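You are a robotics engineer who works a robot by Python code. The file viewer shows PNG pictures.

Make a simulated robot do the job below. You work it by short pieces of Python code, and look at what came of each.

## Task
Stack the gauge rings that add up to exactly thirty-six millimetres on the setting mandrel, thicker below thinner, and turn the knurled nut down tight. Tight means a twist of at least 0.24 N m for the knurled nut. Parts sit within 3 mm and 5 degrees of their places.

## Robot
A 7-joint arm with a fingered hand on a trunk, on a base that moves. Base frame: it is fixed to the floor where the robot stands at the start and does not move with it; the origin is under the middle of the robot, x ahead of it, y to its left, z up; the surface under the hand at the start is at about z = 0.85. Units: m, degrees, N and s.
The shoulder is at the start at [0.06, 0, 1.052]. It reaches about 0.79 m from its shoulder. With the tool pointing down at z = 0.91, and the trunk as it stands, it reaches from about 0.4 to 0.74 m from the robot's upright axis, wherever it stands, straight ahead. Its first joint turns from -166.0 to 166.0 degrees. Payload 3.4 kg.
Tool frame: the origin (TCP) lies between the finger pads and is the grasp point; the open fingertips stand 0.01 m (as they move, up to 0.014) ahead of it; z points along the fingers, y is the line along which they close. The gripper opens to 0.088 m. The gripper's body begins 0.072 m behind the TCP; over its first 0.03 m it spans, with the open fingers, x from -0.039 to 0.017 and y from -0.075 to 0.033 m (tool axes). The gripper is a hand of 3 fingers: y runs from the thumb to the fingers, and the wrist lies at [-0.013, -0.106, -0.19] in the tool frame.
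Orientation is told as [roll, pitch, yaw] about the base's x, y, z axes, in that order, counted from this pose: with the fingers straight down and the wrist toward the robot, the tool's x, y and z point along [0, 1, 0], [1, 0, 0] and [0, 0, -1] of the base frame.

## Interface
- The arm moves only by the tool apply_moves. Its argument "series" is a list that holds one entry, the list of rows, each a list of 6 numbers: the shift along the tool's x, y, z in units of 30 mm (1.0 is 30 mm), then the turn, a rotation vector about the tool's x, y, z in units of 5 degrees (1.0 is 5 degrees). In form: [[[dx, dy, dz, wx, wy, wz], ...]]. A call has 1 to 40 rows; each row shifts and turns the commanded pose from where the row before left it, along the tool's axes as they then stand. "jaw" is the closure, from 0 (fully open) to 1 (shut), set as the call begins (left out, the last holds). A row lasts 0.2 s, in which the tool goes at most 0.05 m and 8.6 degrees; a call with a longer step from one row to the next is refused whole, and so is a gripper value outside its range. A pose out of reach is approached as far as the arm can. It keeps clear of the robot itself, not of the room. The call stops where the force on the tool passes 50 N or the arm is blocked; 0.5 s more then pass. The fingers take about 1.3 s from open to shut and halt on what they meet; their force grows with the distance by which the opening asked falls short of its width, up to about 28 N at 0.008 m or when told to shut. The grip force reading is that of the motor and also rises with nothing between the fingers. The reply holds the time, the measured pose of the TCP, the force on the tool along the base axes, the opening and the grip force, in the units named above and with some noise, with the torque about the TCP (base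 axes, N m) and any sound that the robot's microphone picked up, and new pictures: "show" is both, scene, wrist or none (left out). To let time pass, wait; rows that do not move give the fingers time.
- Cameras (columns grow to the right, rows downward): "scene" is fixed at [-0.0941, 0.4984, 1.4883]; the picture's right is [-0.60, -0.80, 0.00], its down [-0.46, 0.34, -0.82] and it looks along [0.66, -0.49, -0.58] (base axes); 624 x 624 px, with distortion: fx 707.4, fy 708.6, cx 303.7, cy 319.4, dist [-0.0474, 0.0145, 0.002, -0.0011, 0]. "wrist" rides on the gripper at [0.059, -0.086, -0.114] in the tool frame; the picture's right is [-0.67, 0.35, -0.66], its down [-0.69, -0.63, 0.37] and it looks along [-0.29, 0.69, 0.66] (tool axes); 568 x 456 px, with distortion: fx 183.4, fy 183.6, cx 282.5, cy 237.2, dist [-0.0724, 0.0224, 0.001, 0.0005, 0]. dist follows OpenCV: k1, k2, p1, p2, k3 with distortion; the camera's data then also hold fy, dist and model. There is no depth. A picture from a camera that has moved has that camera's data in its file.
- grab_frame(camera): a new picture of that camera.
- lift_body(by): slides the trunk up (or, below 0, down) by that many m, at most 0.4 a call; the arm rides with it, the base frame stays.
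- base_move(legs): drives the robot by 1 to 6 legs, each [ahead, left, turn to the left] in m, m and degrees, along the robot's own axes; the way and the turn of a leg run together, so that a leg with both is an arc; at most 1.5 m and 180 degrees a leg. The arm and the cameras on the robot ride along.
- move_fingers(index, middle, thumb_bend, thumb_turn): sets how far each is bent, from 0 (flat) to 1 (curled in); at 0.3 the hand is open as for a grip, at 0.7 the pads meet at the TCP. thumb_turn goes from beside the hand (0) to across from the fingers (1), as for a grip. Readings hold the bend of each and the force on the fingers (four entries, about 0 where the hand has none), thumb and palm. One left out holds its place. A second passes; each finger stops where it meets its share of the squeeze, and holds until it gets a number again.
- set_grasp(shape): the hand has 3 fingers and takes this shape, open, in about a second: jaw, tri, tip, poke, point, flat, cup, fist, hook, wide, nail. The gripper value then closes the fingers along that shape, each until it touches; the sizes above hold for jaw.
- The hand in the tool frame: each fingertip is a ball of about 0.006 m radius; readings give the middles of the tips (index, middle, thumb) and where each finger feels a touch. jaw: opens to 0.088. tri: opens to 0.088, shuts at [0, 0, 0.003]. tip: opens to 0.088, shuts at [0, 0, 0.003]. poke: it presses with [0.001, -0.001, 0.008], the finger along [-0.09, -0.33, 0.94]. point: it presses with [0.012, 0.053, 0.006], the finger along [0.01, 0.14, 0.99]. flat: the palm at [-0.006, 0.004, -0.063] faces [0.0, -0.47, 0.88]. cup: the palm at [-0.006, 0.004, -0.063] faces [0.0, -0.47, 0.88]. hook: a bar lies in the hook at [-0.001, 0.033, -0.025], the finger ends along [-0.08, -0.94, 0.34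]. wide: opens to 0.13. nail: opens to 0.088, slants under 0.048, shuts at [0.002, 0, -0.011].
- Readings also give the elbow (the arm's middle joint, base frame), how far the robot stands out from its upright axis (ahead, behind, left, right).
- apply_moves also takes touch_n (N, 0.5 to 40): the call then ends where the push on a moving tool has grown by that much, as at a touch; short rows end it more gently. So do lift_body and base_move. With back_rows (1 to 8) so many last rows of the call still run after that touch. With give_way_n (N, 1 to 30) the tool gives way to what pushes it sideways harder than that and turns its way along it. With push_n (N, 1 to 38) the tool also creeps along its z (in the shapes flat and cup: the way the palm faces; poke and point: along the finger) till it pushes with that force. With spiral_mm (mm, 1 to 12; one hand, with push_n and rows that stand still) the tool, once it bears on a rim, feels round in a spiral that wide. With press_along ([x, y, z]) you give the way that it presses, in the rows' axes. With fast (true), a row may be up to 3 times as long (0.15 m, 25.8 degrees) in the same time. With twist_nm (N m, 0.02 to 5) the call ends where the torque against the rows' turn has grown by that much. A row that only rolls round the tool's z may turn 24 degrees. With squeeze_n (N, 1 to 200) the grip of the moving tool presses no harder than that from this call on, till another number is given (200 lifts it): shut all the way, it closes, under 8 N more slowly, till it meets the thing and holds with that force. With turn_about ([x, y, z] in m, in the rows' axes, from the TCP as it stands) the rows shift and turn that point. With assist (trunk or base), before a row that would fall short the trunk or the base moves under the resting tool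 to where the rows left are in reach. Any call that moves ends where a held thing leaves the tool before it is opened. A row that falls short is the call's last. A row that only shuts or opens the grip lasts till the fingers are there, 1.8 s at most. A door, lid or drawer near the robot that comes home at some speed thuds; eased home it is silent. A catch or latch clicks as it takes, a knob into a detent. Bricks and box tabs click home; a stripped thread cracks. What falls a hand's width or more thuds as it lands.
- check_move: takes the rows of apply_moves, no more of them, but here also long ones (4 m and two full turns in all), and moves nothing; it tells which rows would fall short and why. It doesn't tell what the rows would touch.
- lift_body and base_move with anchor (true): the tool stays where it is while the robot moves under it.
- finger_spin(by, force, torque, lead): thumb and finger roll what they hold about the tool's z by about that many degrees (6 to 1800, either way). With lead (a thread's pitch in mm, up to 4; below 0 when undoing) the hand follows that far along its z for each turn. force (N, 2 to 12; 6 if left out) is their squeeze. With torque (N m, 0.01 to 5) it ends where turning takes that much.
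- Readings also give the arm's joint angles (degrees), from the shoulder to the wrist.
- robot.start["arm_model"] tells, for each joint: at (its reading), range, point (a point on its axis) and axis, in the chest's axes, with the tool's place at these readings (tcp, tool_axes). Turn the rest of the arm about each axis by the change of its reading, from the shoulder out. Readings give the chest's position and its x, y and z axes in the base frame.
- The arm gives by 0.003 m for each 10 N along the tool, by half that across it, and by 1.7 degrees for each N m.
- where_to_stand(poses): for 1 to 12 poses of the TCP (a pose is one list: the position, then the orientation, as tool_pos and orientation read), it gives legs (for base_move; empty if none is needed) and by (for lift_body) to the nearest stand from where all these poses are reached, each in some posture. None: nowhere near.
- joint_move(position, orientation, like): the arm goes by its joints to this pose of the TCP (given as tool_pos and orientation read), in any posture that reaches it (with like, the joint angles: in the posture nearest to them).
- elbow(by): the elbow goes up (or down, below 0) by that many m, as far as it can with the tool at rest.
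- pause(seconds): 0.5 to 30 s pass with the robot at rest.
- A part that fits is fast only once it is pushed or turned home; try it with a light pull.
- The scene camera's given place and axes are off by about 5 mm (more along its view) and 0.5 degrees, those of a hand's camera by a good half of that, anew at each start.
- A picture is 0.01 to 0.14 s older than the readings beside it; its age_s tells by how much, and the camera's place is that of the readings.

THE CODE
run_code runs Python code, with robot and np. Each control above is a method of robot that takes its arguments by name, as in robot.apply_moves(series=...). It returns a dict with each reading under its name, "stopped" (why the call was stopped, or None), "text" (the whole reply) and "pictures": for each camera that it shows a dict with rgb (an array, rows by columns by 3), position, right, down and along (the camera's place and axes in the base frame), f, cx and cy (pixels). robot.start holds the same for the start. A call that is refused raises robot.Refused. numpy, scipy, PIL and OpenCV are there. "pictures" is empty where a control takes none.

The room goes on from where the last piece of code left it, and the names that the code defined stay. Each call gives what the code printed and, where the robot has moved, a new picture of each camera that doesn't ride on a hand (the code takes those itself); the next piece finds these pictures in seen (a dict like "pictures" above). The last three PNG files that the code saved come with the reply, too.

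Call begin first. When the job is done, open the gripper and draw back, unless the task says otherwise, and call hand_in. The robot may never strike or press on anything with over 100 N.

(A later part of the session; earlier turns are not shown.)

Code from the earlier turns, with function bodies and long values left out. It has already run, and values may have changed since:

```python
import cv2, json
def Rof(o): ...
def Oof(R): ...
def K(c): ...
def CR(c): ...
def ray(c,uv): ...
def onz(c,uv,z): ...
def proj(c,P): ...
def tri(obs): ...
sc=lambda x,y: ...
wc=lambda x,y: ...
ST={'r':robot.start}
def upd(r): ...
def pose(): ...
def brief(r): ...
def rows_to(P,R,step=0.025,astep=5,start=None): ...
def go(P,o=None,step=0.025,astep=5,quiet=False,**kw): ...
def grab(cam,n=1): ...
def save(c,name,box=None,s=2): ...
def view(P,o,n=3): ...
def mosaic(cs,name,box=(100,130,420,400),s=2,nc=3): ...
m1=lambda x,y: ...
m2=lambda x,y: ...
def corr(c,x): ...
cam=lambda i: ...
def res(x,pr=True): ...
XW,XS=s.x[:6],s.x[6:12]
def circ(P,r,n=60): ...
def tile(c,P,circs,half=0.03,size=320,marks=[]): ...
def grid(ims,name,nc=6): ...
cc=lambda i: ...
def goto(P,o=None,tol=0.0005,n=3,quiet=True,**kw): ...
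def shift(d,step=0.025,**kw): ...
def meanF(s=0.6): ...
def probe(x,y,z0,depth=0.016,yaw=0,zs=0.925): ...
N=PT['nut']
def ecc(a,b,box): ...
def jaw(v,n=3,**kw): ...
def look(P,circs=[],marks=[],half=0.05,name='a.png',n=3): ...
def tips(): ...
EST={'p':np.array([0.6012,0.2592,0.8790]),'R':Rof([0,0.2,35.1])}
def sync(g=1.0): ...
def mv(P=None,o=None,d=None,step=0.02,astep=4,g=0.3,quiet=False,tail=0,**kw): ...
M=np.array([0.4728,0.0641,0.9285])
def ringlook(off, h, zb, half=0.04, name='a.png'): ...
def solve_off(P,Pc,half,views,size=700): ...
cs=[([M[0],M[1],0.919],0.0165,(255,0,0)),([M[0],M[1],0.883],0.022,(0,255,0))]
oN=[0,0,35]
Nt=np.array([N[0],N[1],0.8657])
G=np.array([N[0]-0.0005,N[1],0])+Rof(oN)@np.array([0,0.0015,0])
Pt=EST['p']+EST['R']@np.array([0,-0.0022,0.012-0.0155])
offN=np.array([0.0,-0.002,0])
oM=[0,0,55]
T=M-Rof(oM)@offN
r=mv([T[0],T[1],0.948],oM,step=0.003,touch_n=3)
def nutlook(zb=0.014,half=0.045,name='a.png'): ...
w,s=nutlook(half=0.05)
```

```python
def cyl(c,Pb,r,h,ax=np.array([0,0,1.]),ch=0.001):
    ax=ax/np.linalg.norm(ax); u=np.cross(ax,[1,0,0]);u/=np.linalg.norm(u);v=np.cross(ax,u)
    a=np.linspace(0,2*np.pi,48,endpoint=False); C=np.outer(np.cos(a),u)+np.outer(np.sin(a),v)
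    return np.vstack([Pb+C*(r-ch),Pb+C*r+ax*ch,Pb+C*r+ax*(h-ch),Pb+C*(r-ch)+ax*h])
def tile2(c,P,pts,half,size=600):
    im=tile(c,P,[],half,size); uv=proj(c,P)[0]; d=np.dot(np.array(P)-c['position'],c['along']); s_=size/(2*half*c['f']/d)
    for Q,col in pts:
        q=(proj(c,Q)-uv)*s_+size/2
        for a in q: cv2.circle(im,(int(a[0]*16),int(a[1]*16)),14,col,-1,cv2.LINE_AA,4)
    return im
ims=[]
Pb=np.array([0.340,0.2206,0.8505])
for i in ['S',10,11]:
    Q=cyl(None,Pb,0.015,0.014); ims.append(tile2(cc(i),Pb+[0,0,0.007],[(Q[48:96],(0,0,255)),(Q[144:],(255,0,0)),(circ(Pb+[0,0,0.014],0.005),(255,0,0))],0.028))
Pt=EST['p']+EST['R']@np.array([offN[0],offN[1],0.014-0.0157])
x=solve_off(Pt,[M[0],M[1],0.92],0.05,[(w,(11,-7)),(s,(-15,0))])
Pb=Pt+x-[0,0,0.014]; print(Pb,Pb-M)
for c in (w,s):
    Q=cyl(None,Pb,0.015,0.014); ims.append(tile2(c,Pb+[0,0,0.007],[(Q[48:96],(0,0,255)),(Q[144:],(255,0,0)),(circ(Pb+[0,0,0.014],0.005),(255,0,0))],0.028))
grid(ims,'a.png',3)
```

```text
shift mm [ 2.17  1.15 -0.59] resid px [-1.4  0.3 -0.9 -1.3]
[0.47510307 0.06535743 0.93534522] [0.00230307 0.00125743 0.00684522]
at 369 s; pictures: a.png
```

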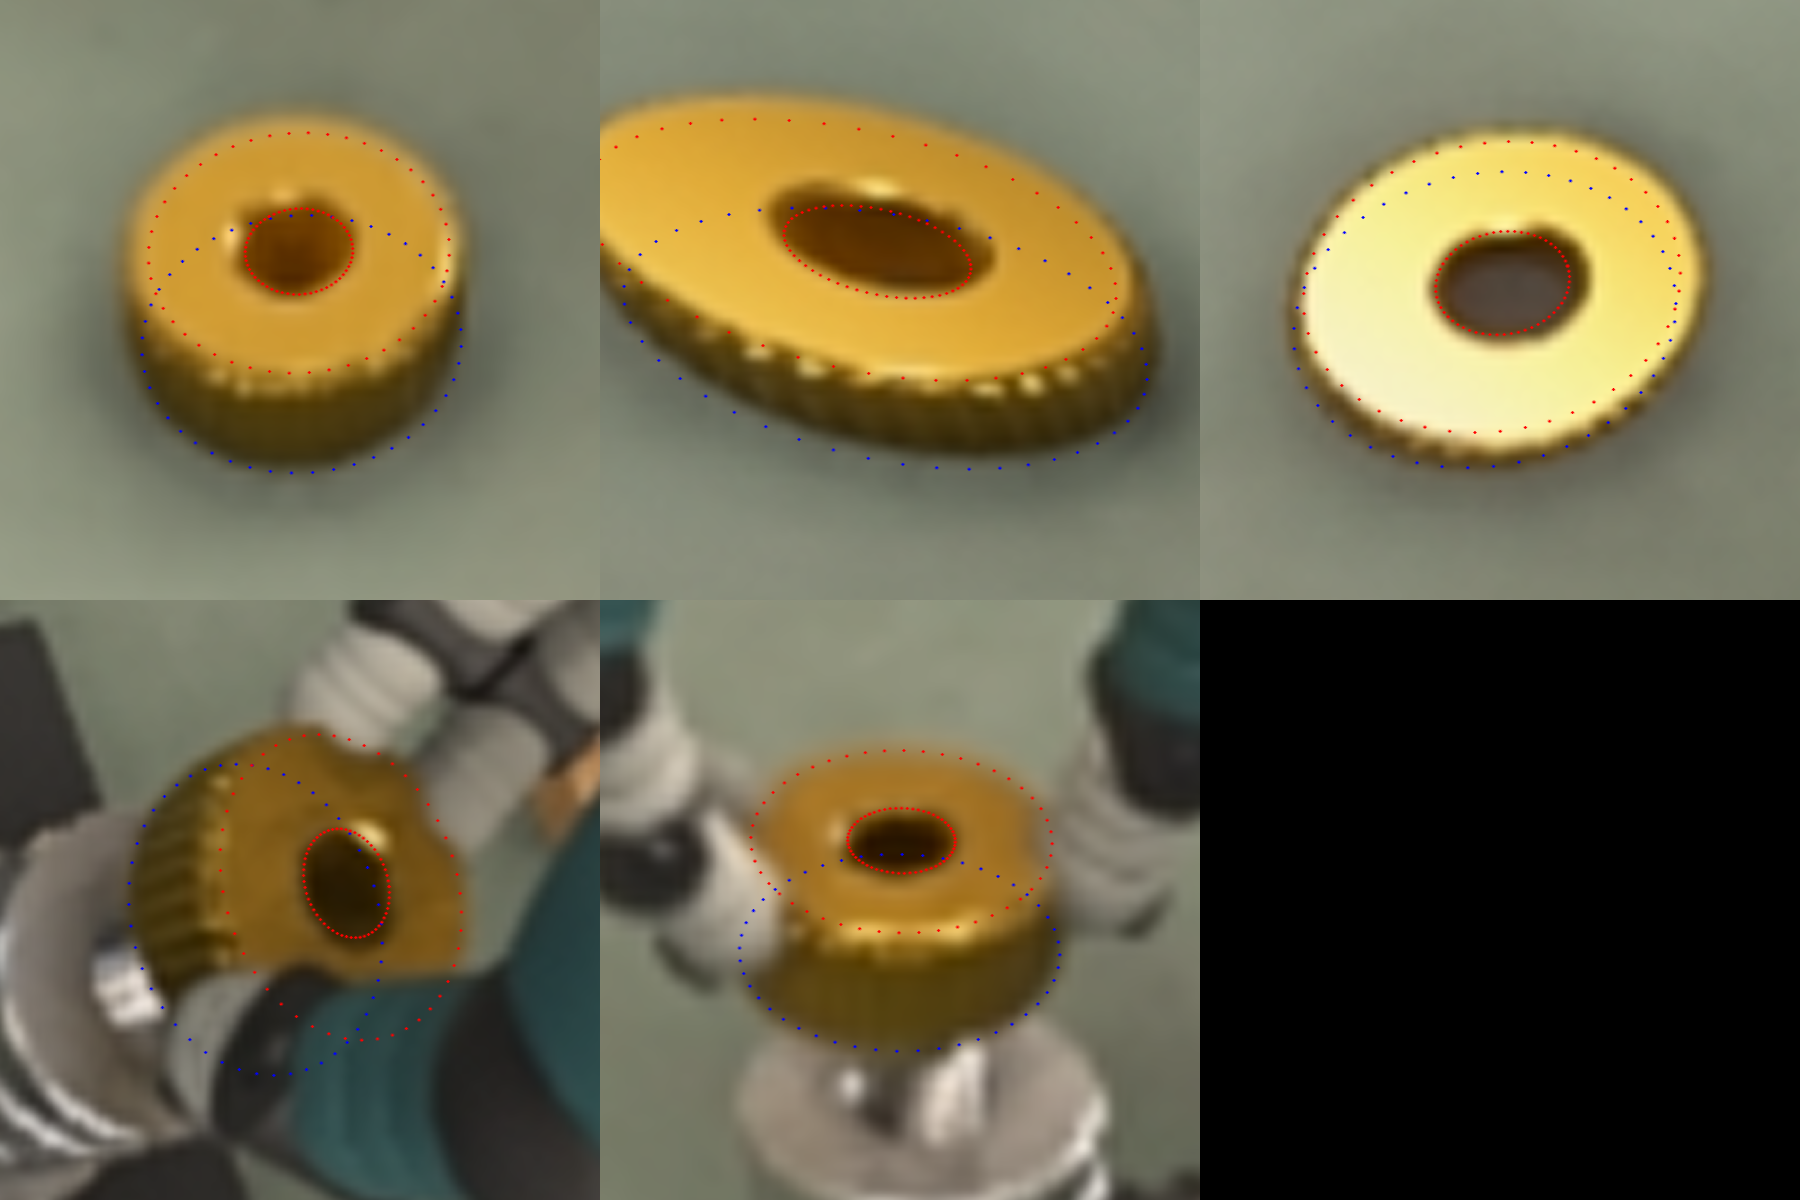

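```python
mv(d=[-0.0021,-0.0012,-0.003],step=0.001)
offN=np.array([0.0,-0.002,0])
def nutlook(zb=0.0135,half=0.04,name='a.png',ctr=None):
    p,R=EST['p'],EST['R']; Pb=p+R@np.array([offN[0],offN[1],zb]); 
    Q=np.array([M[0],M[1],Pb[2] if ctr is None else ctr])
    print('nut bottom (hand)',np.round(Pb,4),'drawn on axis at',Q[2])
    return look([M[0],M[1],0.922],[(Q+[0,0,0.014],0.0145,(255,0,0)),(Q+[0,0,0.014],0.005,(255,0,0)),(Q+[0,0,0.001],0.0152,(0,0,255)),([M[0],M[1],0.919],0.0165,(0,255,0)),([M[0],M[1],0.883],0.022,(0,255,0))],half=half,name=name)
w,s=nutlook(half=0.05,name='b.png')
r=mv(d=[0,0,-0.010],step=0.0005,touch_n=2.5); print(meanF(1.5))
w,s=nutlook(half=0.05)
```

```text
t 370.1 pos [0.4725, 0.0658, 0.9452] ori [0.3, -0.2, 54.9] F [0.0, 0.3, -1.5] M [0.01, -0.01, -0.03] w 0.0201 g 15.6 stop None
nut bottom (hand) [0.471  0.0634 0.9317] drawn on axis at 0.9317252319073406
t 373.3 pos [0.4731, 0.0664, 0.9413] ori [0.3, -0.1, 54.9] F [0.1, 0.2, -0.9] M [0.03, 0.0, -0.02] w 0.0201 g 16.0 stop stopped in row 14: the force on the tool changed by as much as was asked; the commanded pose now lies on the row's line, as far along as the tool got
[1.4 0.  0.6]
nut bottom (hand) [0.4719 0.0648 0.9278] drawn on axis at 0.9277967149593167
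at 375 s; pictures: scene, b.png, a.png
```

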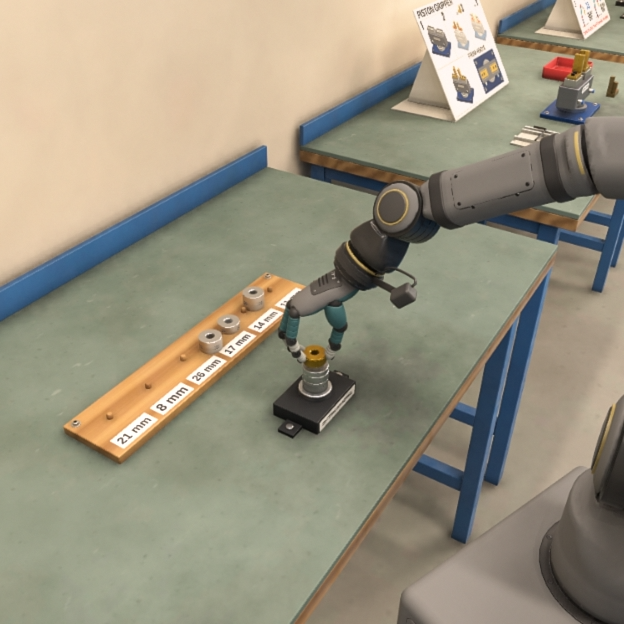

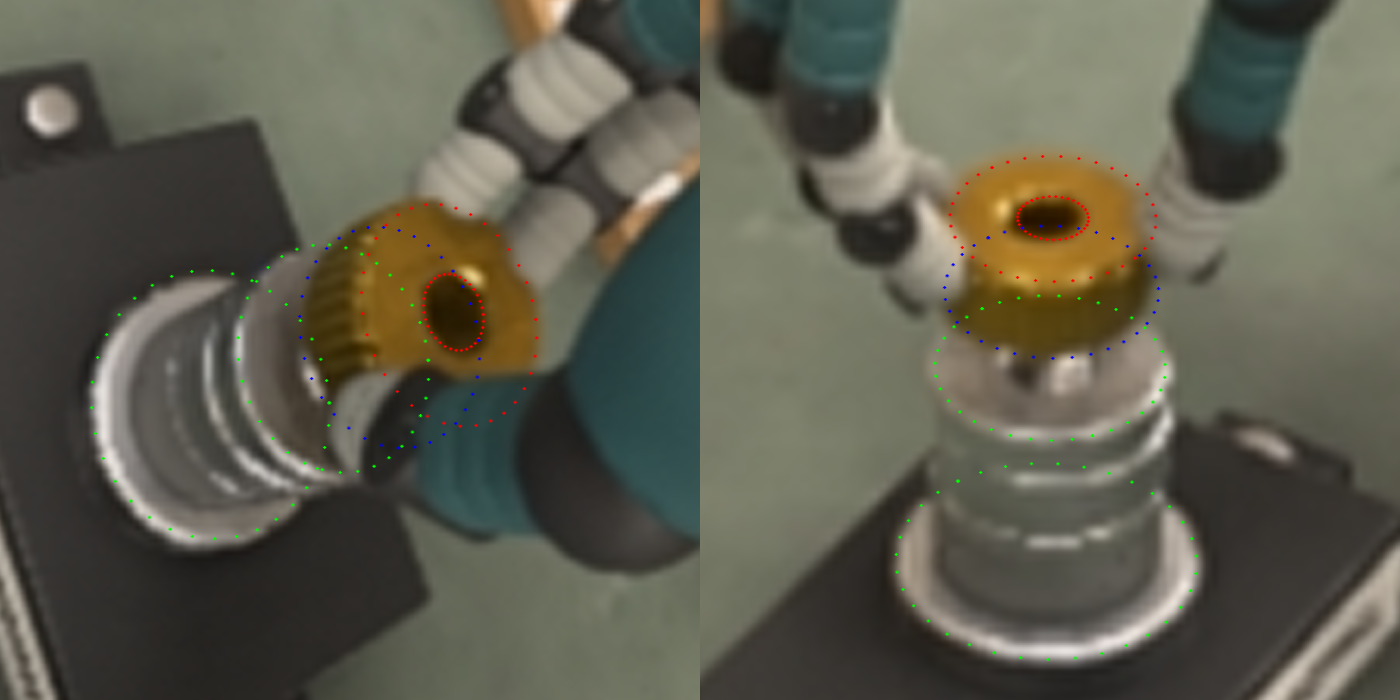

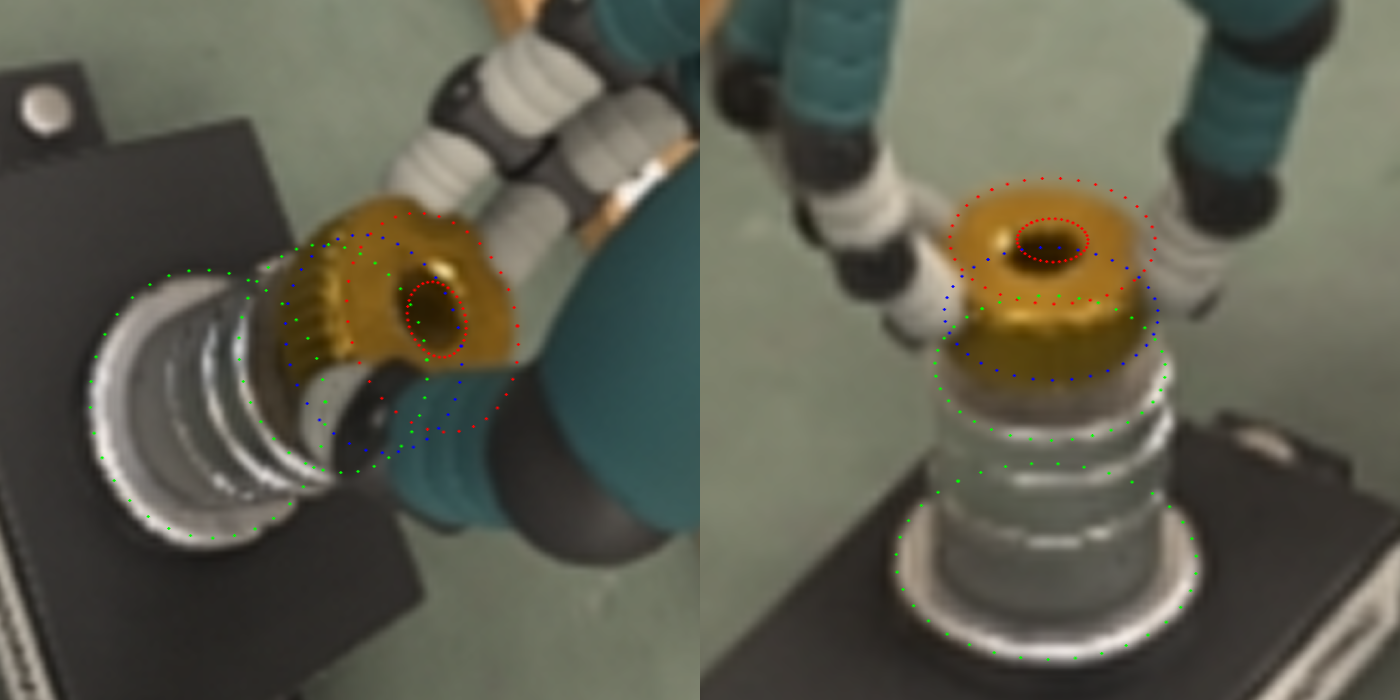

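```python
Pt=np.array([M[0],M[1],0.9278+0.014])
x=solve_off(Pt,[M[0],M[1],0.922],0.05,[(w,(-11,-18)),(s,(-6,10))])
Fs=[meanF(1.5) for i in range(3)]; print(Fs, ST['r'].get('mean force'))
print(ST['r']['text'])
```

```text
shift mm [-1.69  2.26  0.2 ] resid px [ 0.6 -0.1  0.3  0.5]
[array([-0.1, -0.1, -0.4]), array([-0.1, -0.5,  0.3]), array([ 0.3, -0.4, -1.1])] [0.06, -0.03, 0.29]
clock: 379.3
tool_pos: [0.4728, 0.0667, 0.9411]
orientation: [0.3, -0.1, 54.9]
wrist_force: [0.3, -0.4, -1.1]
mean force: [0.06, -0.03, 0.29]
moment: [0.0, -0.02, -0.01]
width: 0.0207
grip_force: 15.6
shape: tri
bend: [0.62, 0.62, 0.58, 1.0]
finger forces: [7.8, 9.9, 0.0, 0.0, 15.9, 0.0]
fingertips: [[0.0082, 0.0157, 0.0029], [-0.0068, 0.0155, 0.0033], [0.0009, -0.0195, 0.0031]]
touch: [[0.0061, 0.0122, 0.003], [-0.0053, 0.0134, 0.005], [0.0008, -0.0161, 0.0023]]
joint angles: [-115.2, -35.4, -108.0, 113.8, -4.6, 32.0, -54.5]
elbow: [0.1574, -0.1311, 1.2627]
trunk travel left (down, up): [-0.527, 0.063]
robot x, y, heading: [-0.0005, 0.0022, 0.2]
stands out: [0.511, 0.245, 0.237, 0.236]
chest position: [-0.0002, 0.0002, 1.054]
chest axes: [[1.0, 0.0, 0.0003], [0.0, 1.0, -0.0003], [-0.0003, 0.0003, 1.0]]
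at 379 s; pictures: scene
```

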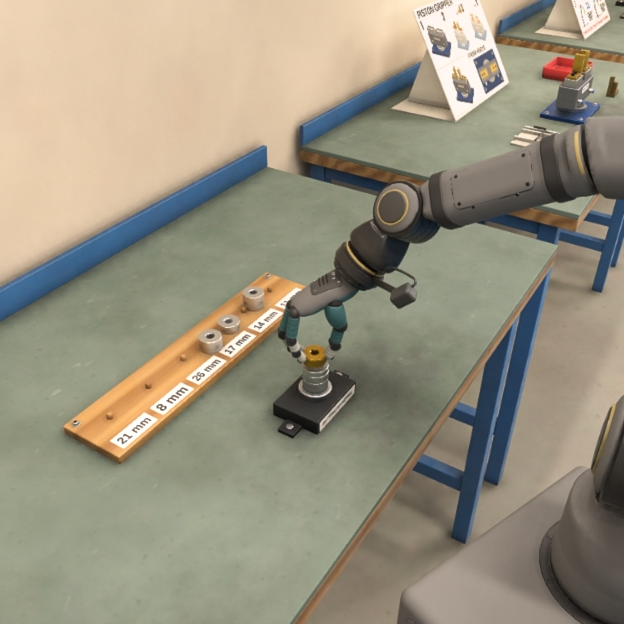

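```python
mv(d=[0,0,0.0015])
mv(d=[0.0015,-0.002,0])
w,s=nutlook(half=0.05,name='b.png')
r=mv(d=[0,0,-0.007],step=0.0005,touch_n=3); meanF(1.5); print(ST['r']['mean force'])
w,s=nutlook(half=0.05)
```

```text
t 380.0 pos [0.4735, 0.0667, 0.9429] ori [0.3, -0.2, 54.9] F [-0.5, 0.0, -0.8] M [0.01, 0.02, 0.01] w 0.0207 g 16.1 stop None
t 380.8 pos [0.4749, 0.0645, 0.9409] ori [0.0, -0.1, 55.0] F [-2.1, -0.1, -0.8] M [0.01, 0.04, 0.02] w 0.0206 g 16.4 stop None
nut bottom (hand) [0.4736 0.0629 0.9287] drawn on axis at 0.9287468951906627
t 382.9 pos [0.4729, 0.0638, 0.9396] ori [-0.2, -0.2, 55.0] F [-2.0, 0.1, 1.2] M [0.03, 0.04, 0.0] w 0.0206 g 15.9 stop stopped in row 8: the force on the tool changed by as much as was asked; the commanded pose now lies on the row's line, as far along as the tool got
[-2.15, 0.45, 0.56]
nut bottom (hand) [0.4718 0.0622 0.9261] drawn on axis at 0.9260931831899081
at 384 s; pictures: scene, b.png, a.png
```

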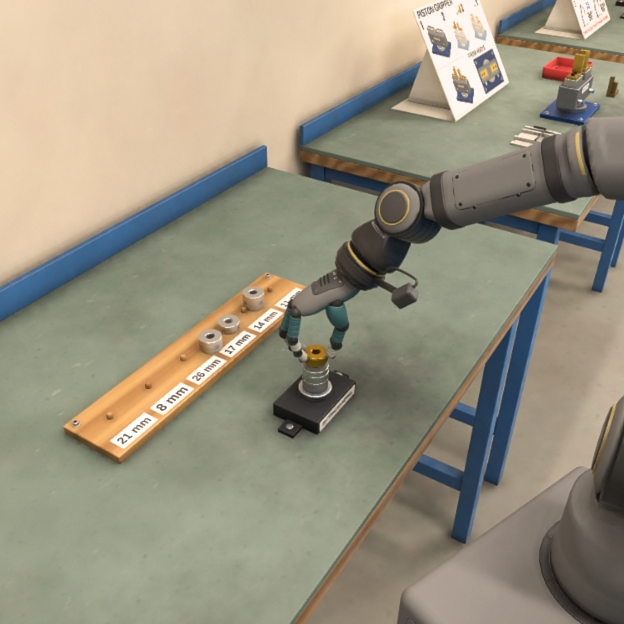

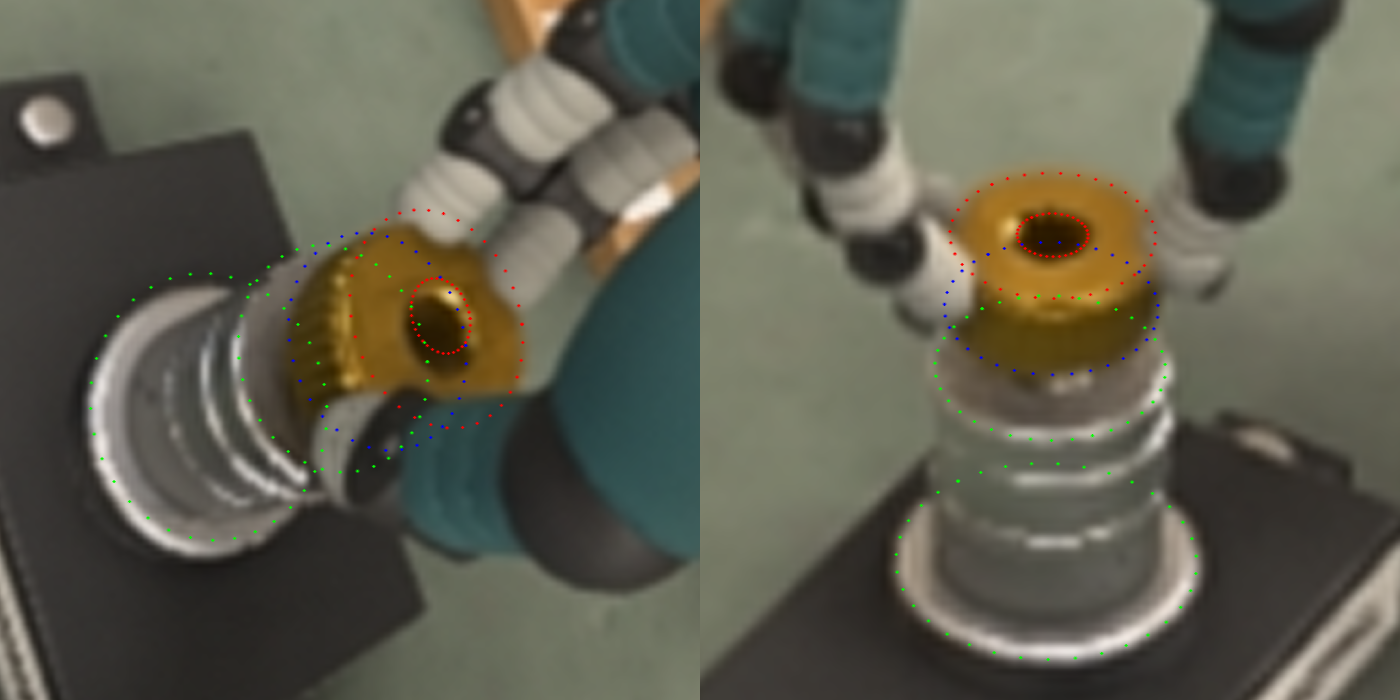

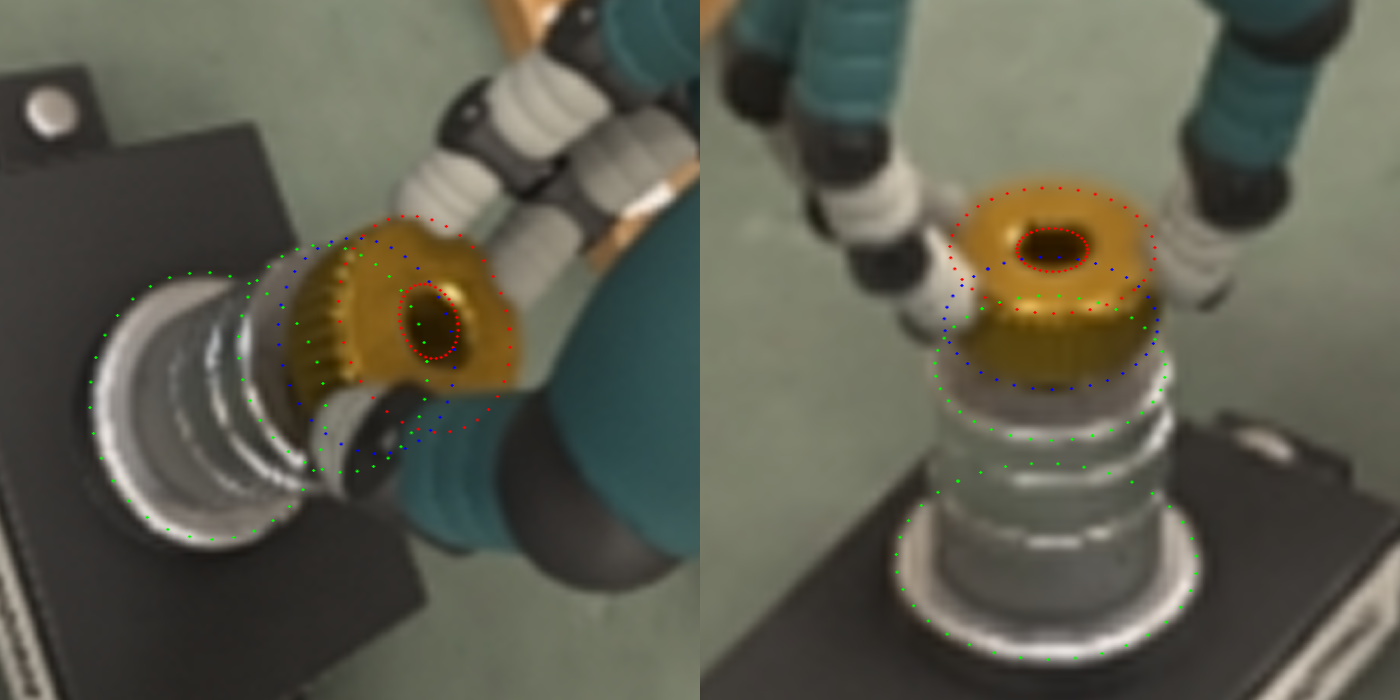

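```python
mv(d=[-0.0008,0.0004,0]); meanF(1.5); print(ST['r']['mean force'])
print(robot.check_move(series=[[[0,0,0,0,0,1.5]]*20])['text'])
print(robot.check_move(series=[[[0,0,0,0,0,-1.5]]*20])['text'])
```

```text
t 384.9 pos [0.4726, 0.0638, 0.9397] ori [-0.2, -0.2, 55.0] F [-1.1, 0.9, -1.2] M [0.06, -0.01, 0.02] w 0.0206 g 15.8 stop None
[-0.31, -0.68, -1.56]
every row is in reach
fingertips at the last pose, as now bent (base frame): [[0.48, 0.05, 0.936], [0.464, 0.05, 0.936], [0.476, 0.084, 0.938]]
every row is in reach
fingertips at the last pose, as now bent (base frame): [[0.464, 0.051, 0.936], [0.456, 0.065, 0.936], [0.492, 0.072, 0.938]]
at 386 s; pictures: scene
```

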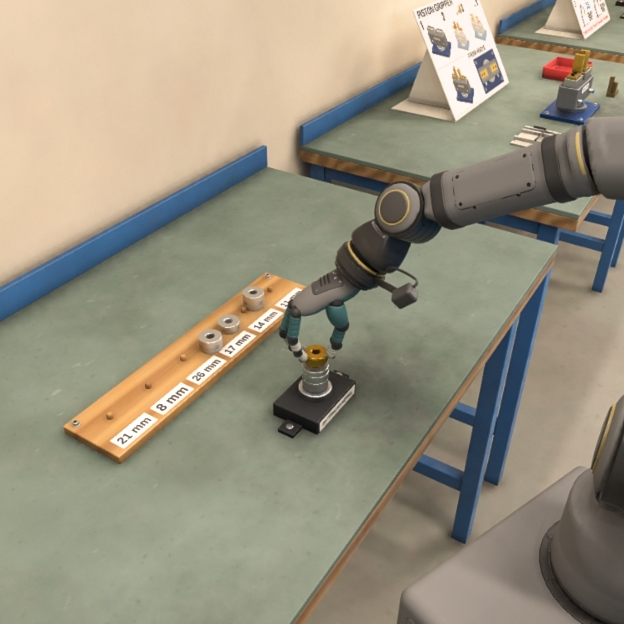

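```python
def turn(deg,per=4,lead=0.0,**kw):
    n=int(np.ceil(abs(deg)/per))
    r=upd(robot.apply_moves(series=[[[0,0,lead*deg/n/360/30,0,0,deg/n/5]]*n],turn_about=[float(offN[0]),float(offN[1]),0.0],**kw)); sync(1.0); brief(r); return r
r=turn(45,push_n=4,twist_nm=0.15); print(r['text'])
meanF(1.0); print(ST['r']['mean force'])
if not r['stopped']:
    r=turn(45,push_n=4,twist_nm=0.15); meanF(1.0); print(ST['r']['mean force'],r['joint angles'])
w,s=nutlook(half=0.05)
```

```text
t 389.4 pos [0.4734, 0.0637, 0.9391] ori [-0.2, -0.2, 10.0] F [-0.1, 2.1, 3.4] M [0.03, -0.05, 0.01] w 0.0203 g 15.9 stop None
clock: 389.4
tool_pos: [0.4734, 0.0637, 0.9391]
orientation: [-0.2, -0.2, 10.0]
wrist_force: [-0.1, 2.1, 3.4]
moment: [0.03, -0.05, 0.01]
width: 0.0203
grip_force: 15.9
shape: tri
bend: [0.62, 0.62, 0.57, 1.0]
finger forces: [10.1, 8.6, 0.0, 0.1, 15.6, 0.0]
fingertips: [[0.0064, 0.0151, 0.0031], [-0.0079, 0.0157, 0.0028], [-0.0007, -0.0201, 0.0019]]
touch: [[0.0047, 0.0126, 0.003], [-0.0068, 0.0132, 0.0034], [0.0001, -0.0163, 0.0018]]
joint angles: [-147.1, -7.1, -139.7, 126.2, -10.3, 11.4, 5.0]
elbow: [0.1209, -0.0147, 1.3073]
joints allow a turn about the tool's z of: [0.0, 0.0]
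trunk travel left (down, up): [-0.527, 0.063]
robot x, y, heading: [-0.0005, 0.0022, 0.2]
stands out: [0.524, 0.245, 0.238, 0.236]
chest position: [-0.0006, 0.0007, 1.054]
chest axes: [[1.0, 0.0, 0.0007], [0.0, 1.0, -0.0008], [-0.0007, 0.0008, 1.0]]
[-0.38, 2.1, 2.41]
t 393.3 pos [0.4742, 0.0635, 0.9383] ori [0.0, -0.3, -35.0] F [1.0, 2.6, 4.2] M [0.01, -0.06, 0.02] w 0.0202 g 16.2 stop None
[1.28, 3.13, 4.06] [-165.0, -12.8, -143.4, 120.1, -61.2, 43.3, 98.9]
nut bottom (hand) [0.4726 0.0646 0.9248] drawn on axis at 0.9247897131269969
at 394 s; pictures: scene, a.png
```

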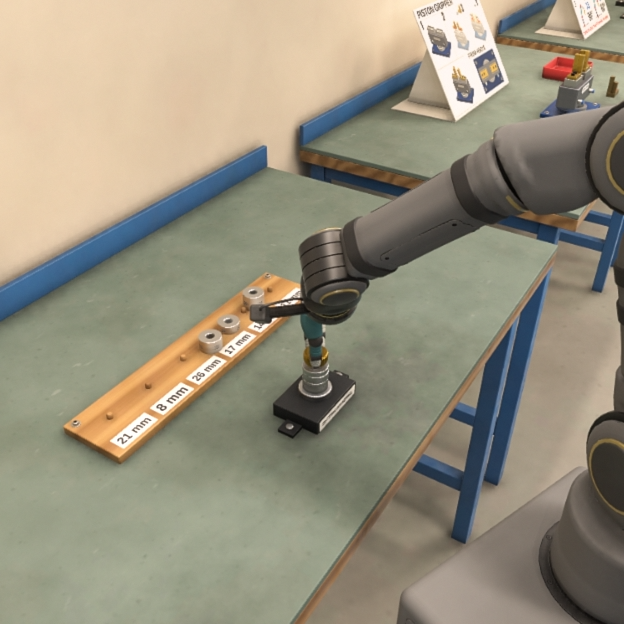

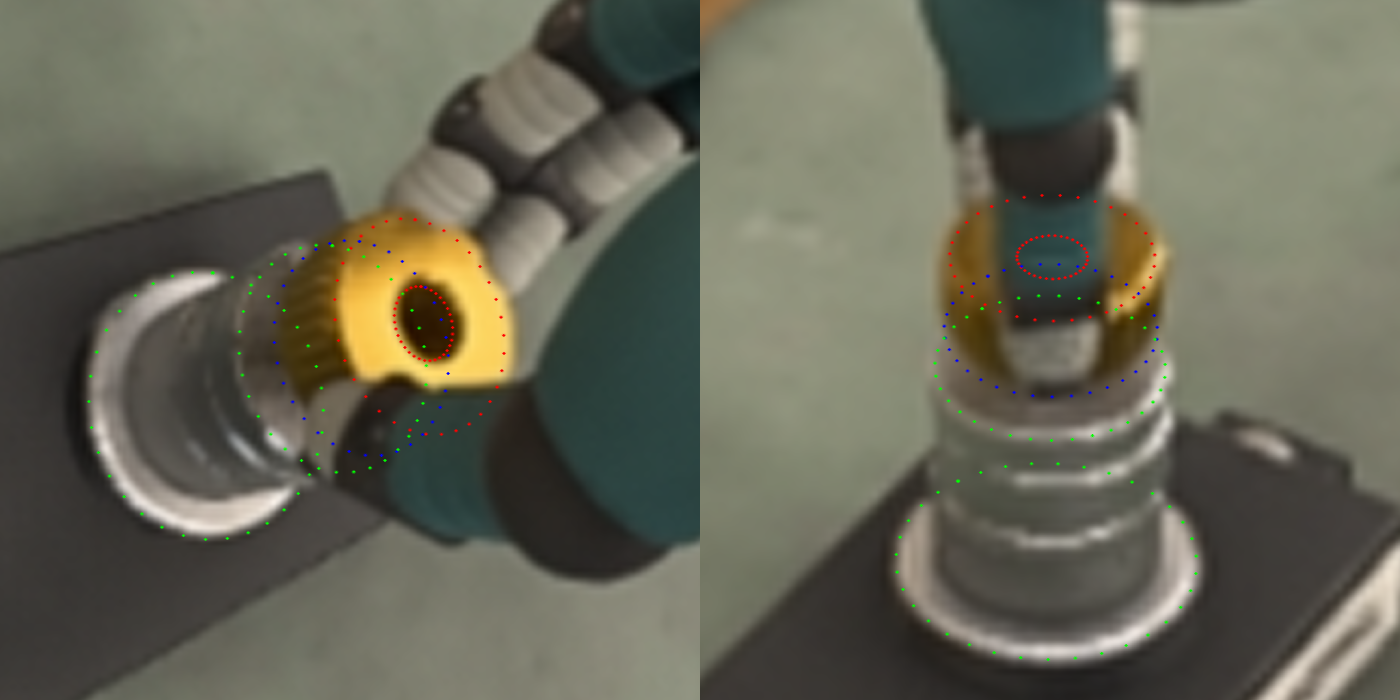

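```python
mv(d=[0.0003,0.0008,0.001],step=0.0005); meanF(1.0); print(ST['r']['mean force'])
for i in range(4):
    r=mv(d=[0,0,0.0007],step=0.0004); meanF(1.0); F_=ST['r']['mean force']; print(F_)
    if F_[2]<-3: break
w,s=nutlook(half=0.05)
```

```text
t 395.1 pos [0.4742, 0.0637, 0.9386] ori [0.0, -0.2, -35.0] F [0.9, 1.5, 2.6] M [0.0, -0.04, 0.02] w 0.0203 g 16.3 stop None
[0.89, 1.89, 1.38]
t 396.8 pos [0.474, 0.0637, 0.9387] ori [-0.2, -0.2, -34.9] F [2.3, 1.7, 1.1] M [-0.02, 0.0, 0.0] w 0.0202 g 16.2 stop None
[2.16, 1.63, 1.33]
t 398.6 pos [0.4735, 0.0632, 0.9389] ori [-0.1, -0.1, -34.9] F [1.1, 3.4, -0.4] M [0.0, -0.04, 0.05] w 0.0202 g 16.3 stop None
[0.59, 2.78, -1.0]
t 400.4 pos [0.4735, 0.0632, 0.939] ori [-0.1, -0.1, -34.9] F [1.4, 2.5, -1.5] M [0.0, -0.02, 0.02] w 0.0202 g 16.1 stop None
[0.77, 2.56, -0.63]
t 402.1 pos [0.4732, 0.0629, 0.9392] ori [-0.2, 0.0, -35.1] F [-0.4, 1.7, -2.6] M [0.0, -0.03, -0.05] w 0.019 g 16.1 stop None
[-1.59, 0.93, -1.88]
nut bottom (hand) [0.472  0.0645 0.9268] drawn on axis at 0.9267730401844363
at 403 s; pictures: scene, a.png
```

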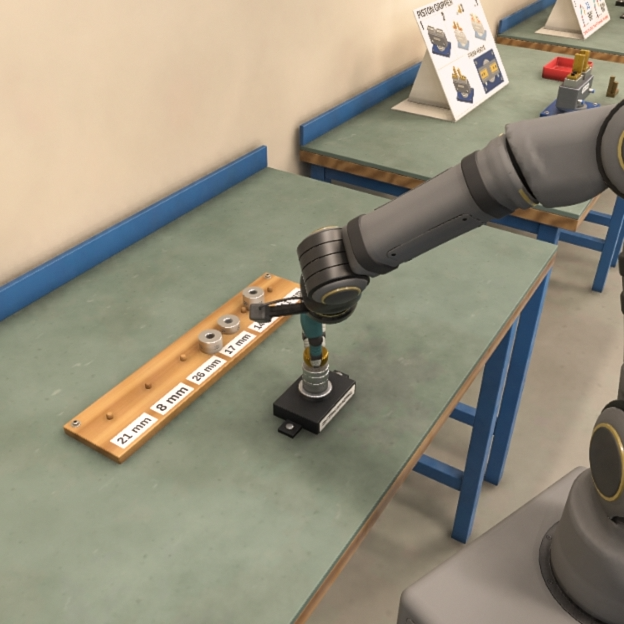

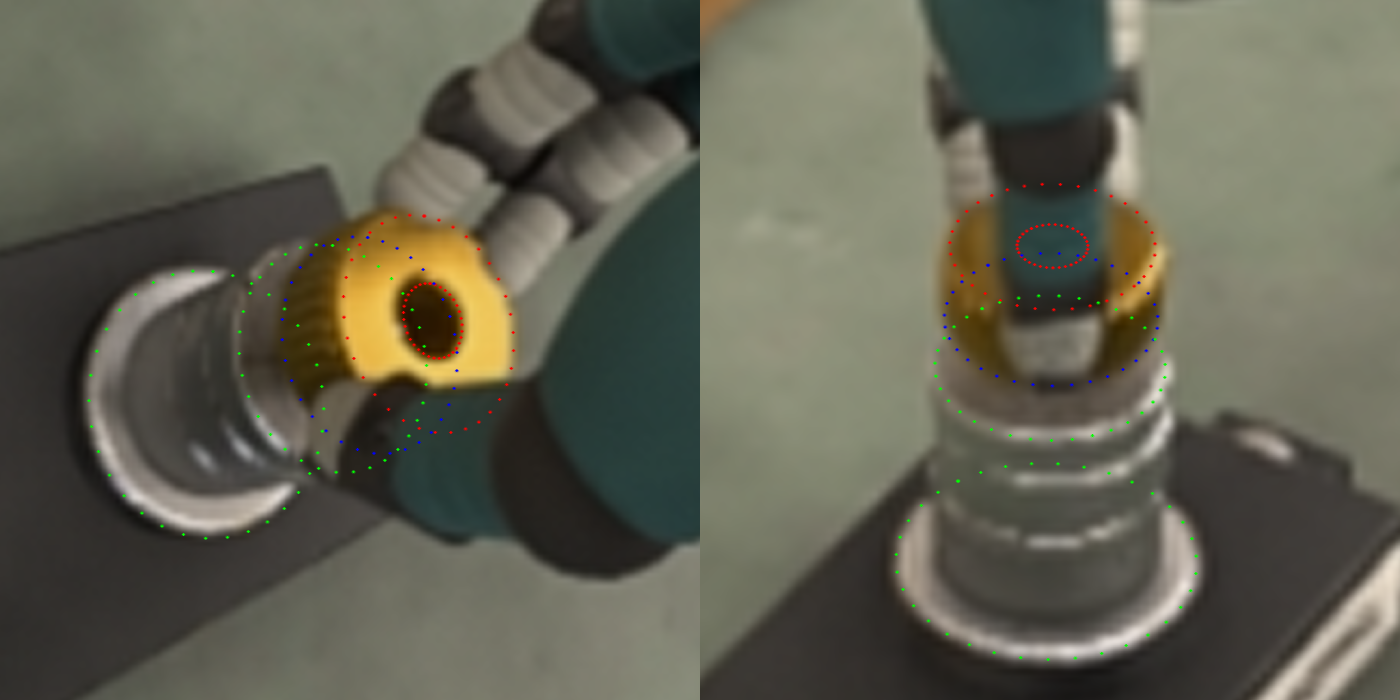

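```python
for i in range(4):
    r=mv(d=[0,0,0.0007],step=0.0004); meanF(1.0); F_=ST['r']['mean force']; print(F_)
    if F_[2]<-3.5: break
w,s=nutlook(half=0.05,ctr=0.9255)
```

```text
t 404.1 pos [0.4733, 0.0631, 0.9394] ori [-0.1, 0.0, -35.1] F [-1.0, 0.2, -2.8] M [0.0, -0.03, -0.01] w 0.019 g 15.9 stop None
[-0.99, 1.23, -2.44]
t 405.6 pos [0.4749, 0.0636, 0.9403] ori [-0.2, -0.1, -34.9] F [-2.0, 0.9, -3.6] M [0.0, 0.02, 0.05] w 0.0195 g 15.7 stop None
[-1.8, 1.02, -4.58]
nut bottom (hand) [0.4723 0.0645 0.9274] drawn on axis at 0.9255
at 407 s; pictures: scene, a.png
```

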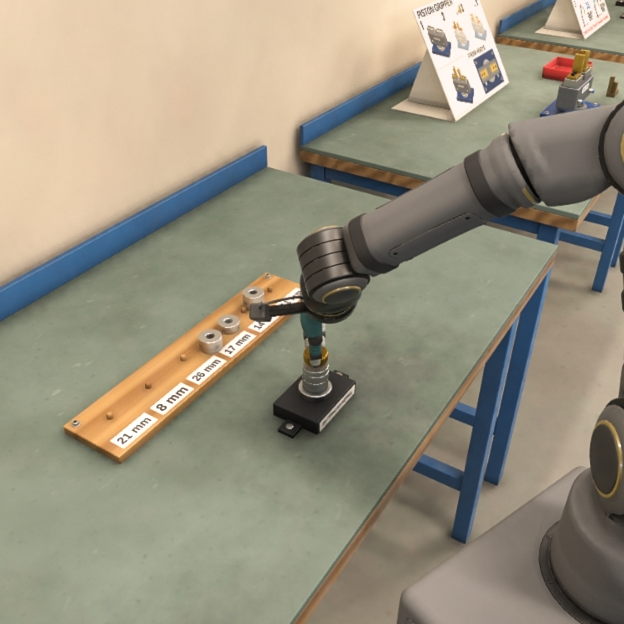

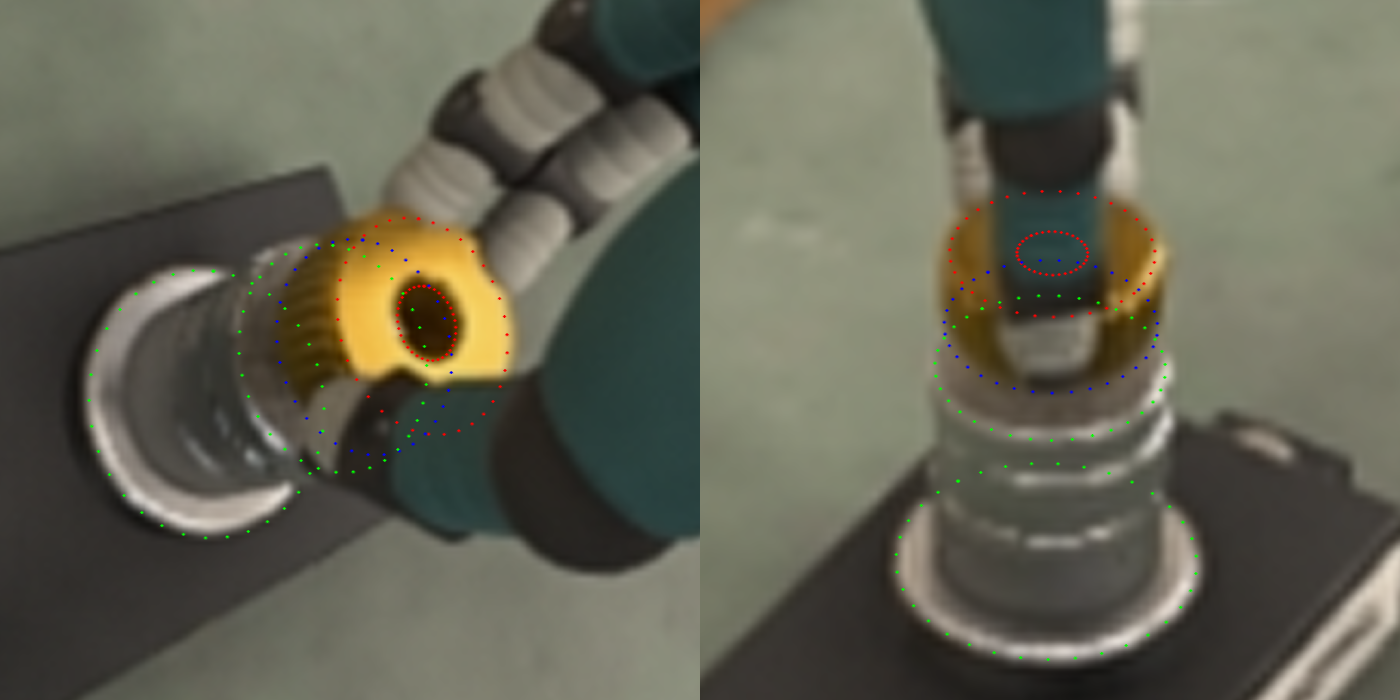

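```python
mv(d=[0,0,-0.002],step=0.001)
r=jaw(0.4,n=5); brief(r)
mv(d=[0,0,0.04],step=0.008)
Sn0=corr(grab('scene',4),XS)
mv(d=[0,0,0.09])
r=upd(robot.joint_move(position=[0.473,0.064,1.07],orientation=[0,0,20],like=[0,0,10,110,0,40,0])); print(r['text']); sync(1.0)
upd(robot.set_grasp(shape='tip')); r=jaw(0.45); print(r['width'])
mv([M[0],M[1],0.965],[0,0,20])
w,s=nutlook(half=0.05,ctr=0.9255)
```

```text
t 407.3 pos [0.475, 0.0637, 0.9399] ori [-0.1, -0.2, -34.9] F [-3.1, 0.0, -1.2] M [-0.04, -0.02, 0.02] w 0.0195 g 15.5 stop None
t 409.5 pos [0.4744, 0.0623, 0.9379] ori [-0.2, -0.1, -34.9] F [-0.3, -0.3, -0.2] M [0.03, 0.0, -0.02] w 0.0545 g 0.0 stop None
t 411.3 pos [0.4731, 0.0625, 0.9793] ori [-0.1, -0.1, -35.1] F [0.3, 0.4, 0.2] M [0.0, 0.0, 0.05] w 0.0545 g 0.1 stop None
t 413.6 pos [0.4731, 0.0624, 1.0691] ori [-0.2, -0.1, -35.0] F [0.7, 0.5, 0.6] M [0.02, 0.04, 0.0] w 0.0545 g 0.1 stop None
clock: 416.5
tool_pos: [0.473, 0.0635, 1.07]
orientation: [0.1, 0.2, 20.0]
wrist_force: [1.4, 0.3, 0.5]
moment: [0.02, 0.01, -0.01]
width: 0.0545
grip_force: 0.0
shape: tri
bend: [0.46, 0.46, 0.45, 0.99]
finger forces: [0.0, 0.1, 0.1, 0.0, 0.0, 0.0]
fingertips: [[0.0077, 0.0321, 0.0041], [-0.0091, 0.0321, 0.0033], [0.0003, -0.0328, 0.0032]]
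joint angles: [-23.1, -5.1, -19.4, 111.4, 13.4, 38.6, -24.5]
elbow: [0.0772, -0.0038, 1.3138]
trunk travel left (down, up): [-0.527, 0.063]
robot x, y, heading: [-0.0005, 0.0022, 0.2]
stands out: [0.533, 0.245, 0.238, 0.236]
chest position: [-0.001, -0.0001, 1.0535]
chest axes: [[1.0, 0.0, 0.0004], [0.0, 1.0, -0.0006], [-0.0004, 0.0006, 1.0]]
0.048
t 420.6 pos [0.4738, 0.064, 0.9623] ori [-0.3, 0.0, 20.0] F [-1.4, -0.4, 0.3] M [0.0, 0.0, -0.01] w 0.048 g 0.1 stop None
nut bottom (hand) [0.4712 0.0634 0.9507] drawn on axis at 0.9255
at 421 s; pictures: scene, a.png
```

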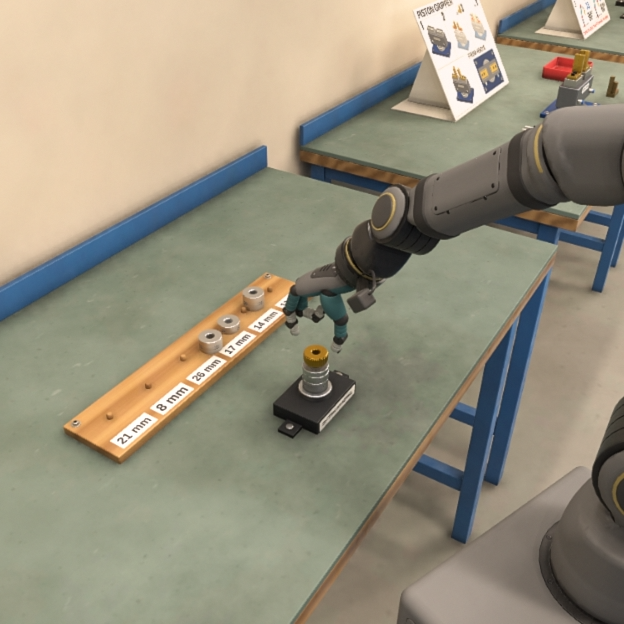

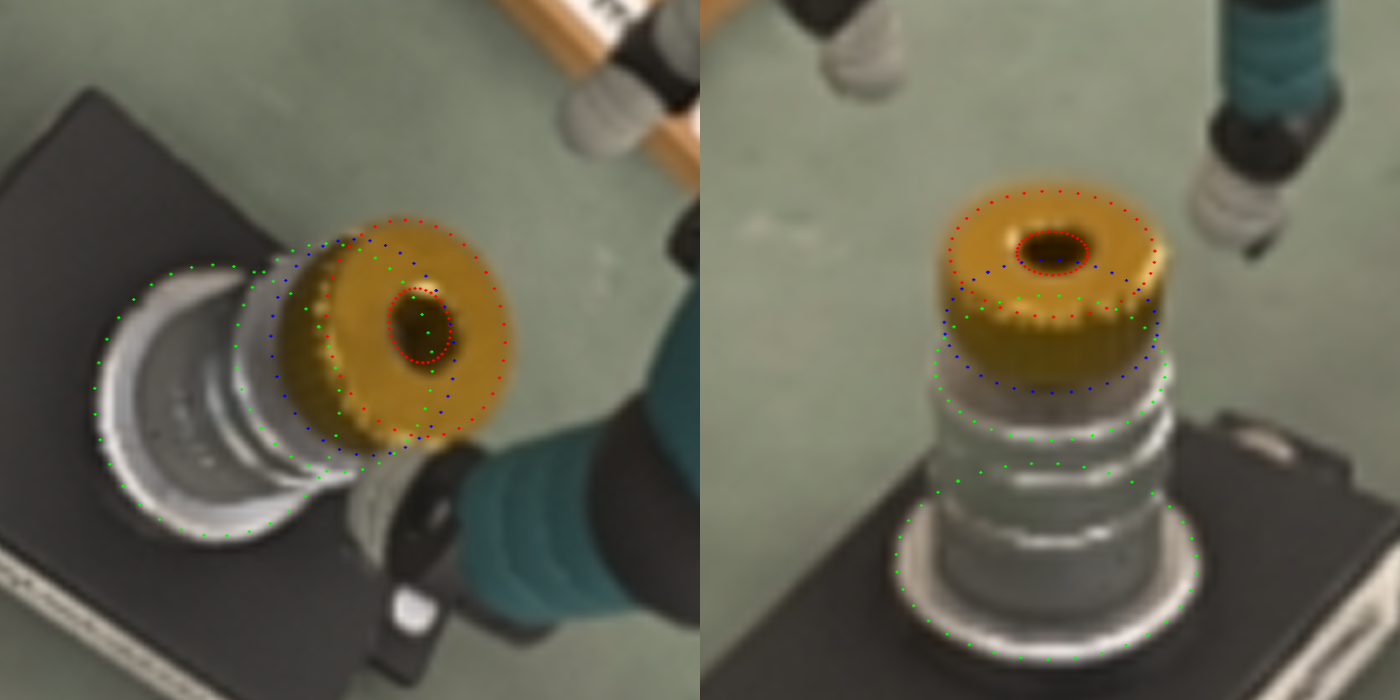

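```python
T=M+Rof([0,0,20])@np.array([0,0.0007,0])
mv([T[0],T[1],0.937],[0,0,20],step=0.003,touch_n=3)
Sa=corr(grab('scene',4),XS)
r=upd(robot.finger_spin(by=360,force=6,torque=0.1,lead=1.5)); print(r['text']); sync(1.0)
w,s=nutlook(half=0.05,ctr=0.9255)
```

```text
t 423.0 pos [0.4729, 0.0642, 0.9385] ori [-0.3, 0.0, 19.9] F [0.4, 0.8, 0.3] M [0.02, -0.03, 0.03] w 0.048 g 0.0 stop None
clock: 448.2
tool_pos: [0.4741, 0.0641, 0.9371]
orientation: [-0.3, 0.0, 20.0]
wrist_force: [-0.5, 0.0, 0.3]
mean force: [-0.31, -0.21, 0.05]
moment: [0.01, 0.02, -0.03]
width: 0.0308
grip_force: 0.0
shape: tip
bend: [0.57, 0.95, 0.58, 1.0]
finger forces: [0.0, 0.1, 0.0, 0.0, 0.0, 0.1]
fingertips: [[0.0083, 0.0202, 0.0026], [-0.0066, -0.0016, -0.0426], [-0.0073, -0.024, 0.0026]]
joint angles: [-19.6, 7.1, -17.2, 125.1, 45.0, 16.9, -56.7]
elbow: [0.1239, 0.0122, 1.309]
trunk travel left (down, up): [-0.527, 0.063]
robot x, y, heading: [-0.0005, 0.0022, 0.2]
stands out: [0.513, 0.245, 0.238, 0.236]
chest position: [-0.0009, -0.0001, 1.0535]
chest axes: [[1.0, 0.0, 0.0004], [0.0, 1.0, -0.0006], [-0.0004, 0.0006, 1.0]]
fingers rolled: 360.0
strokes: 11
nut bottom (hand) [0.4722 0.0633 0.9236] drawn on axis at 0.9255
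at 448 s; pictures: scene, a.png
```

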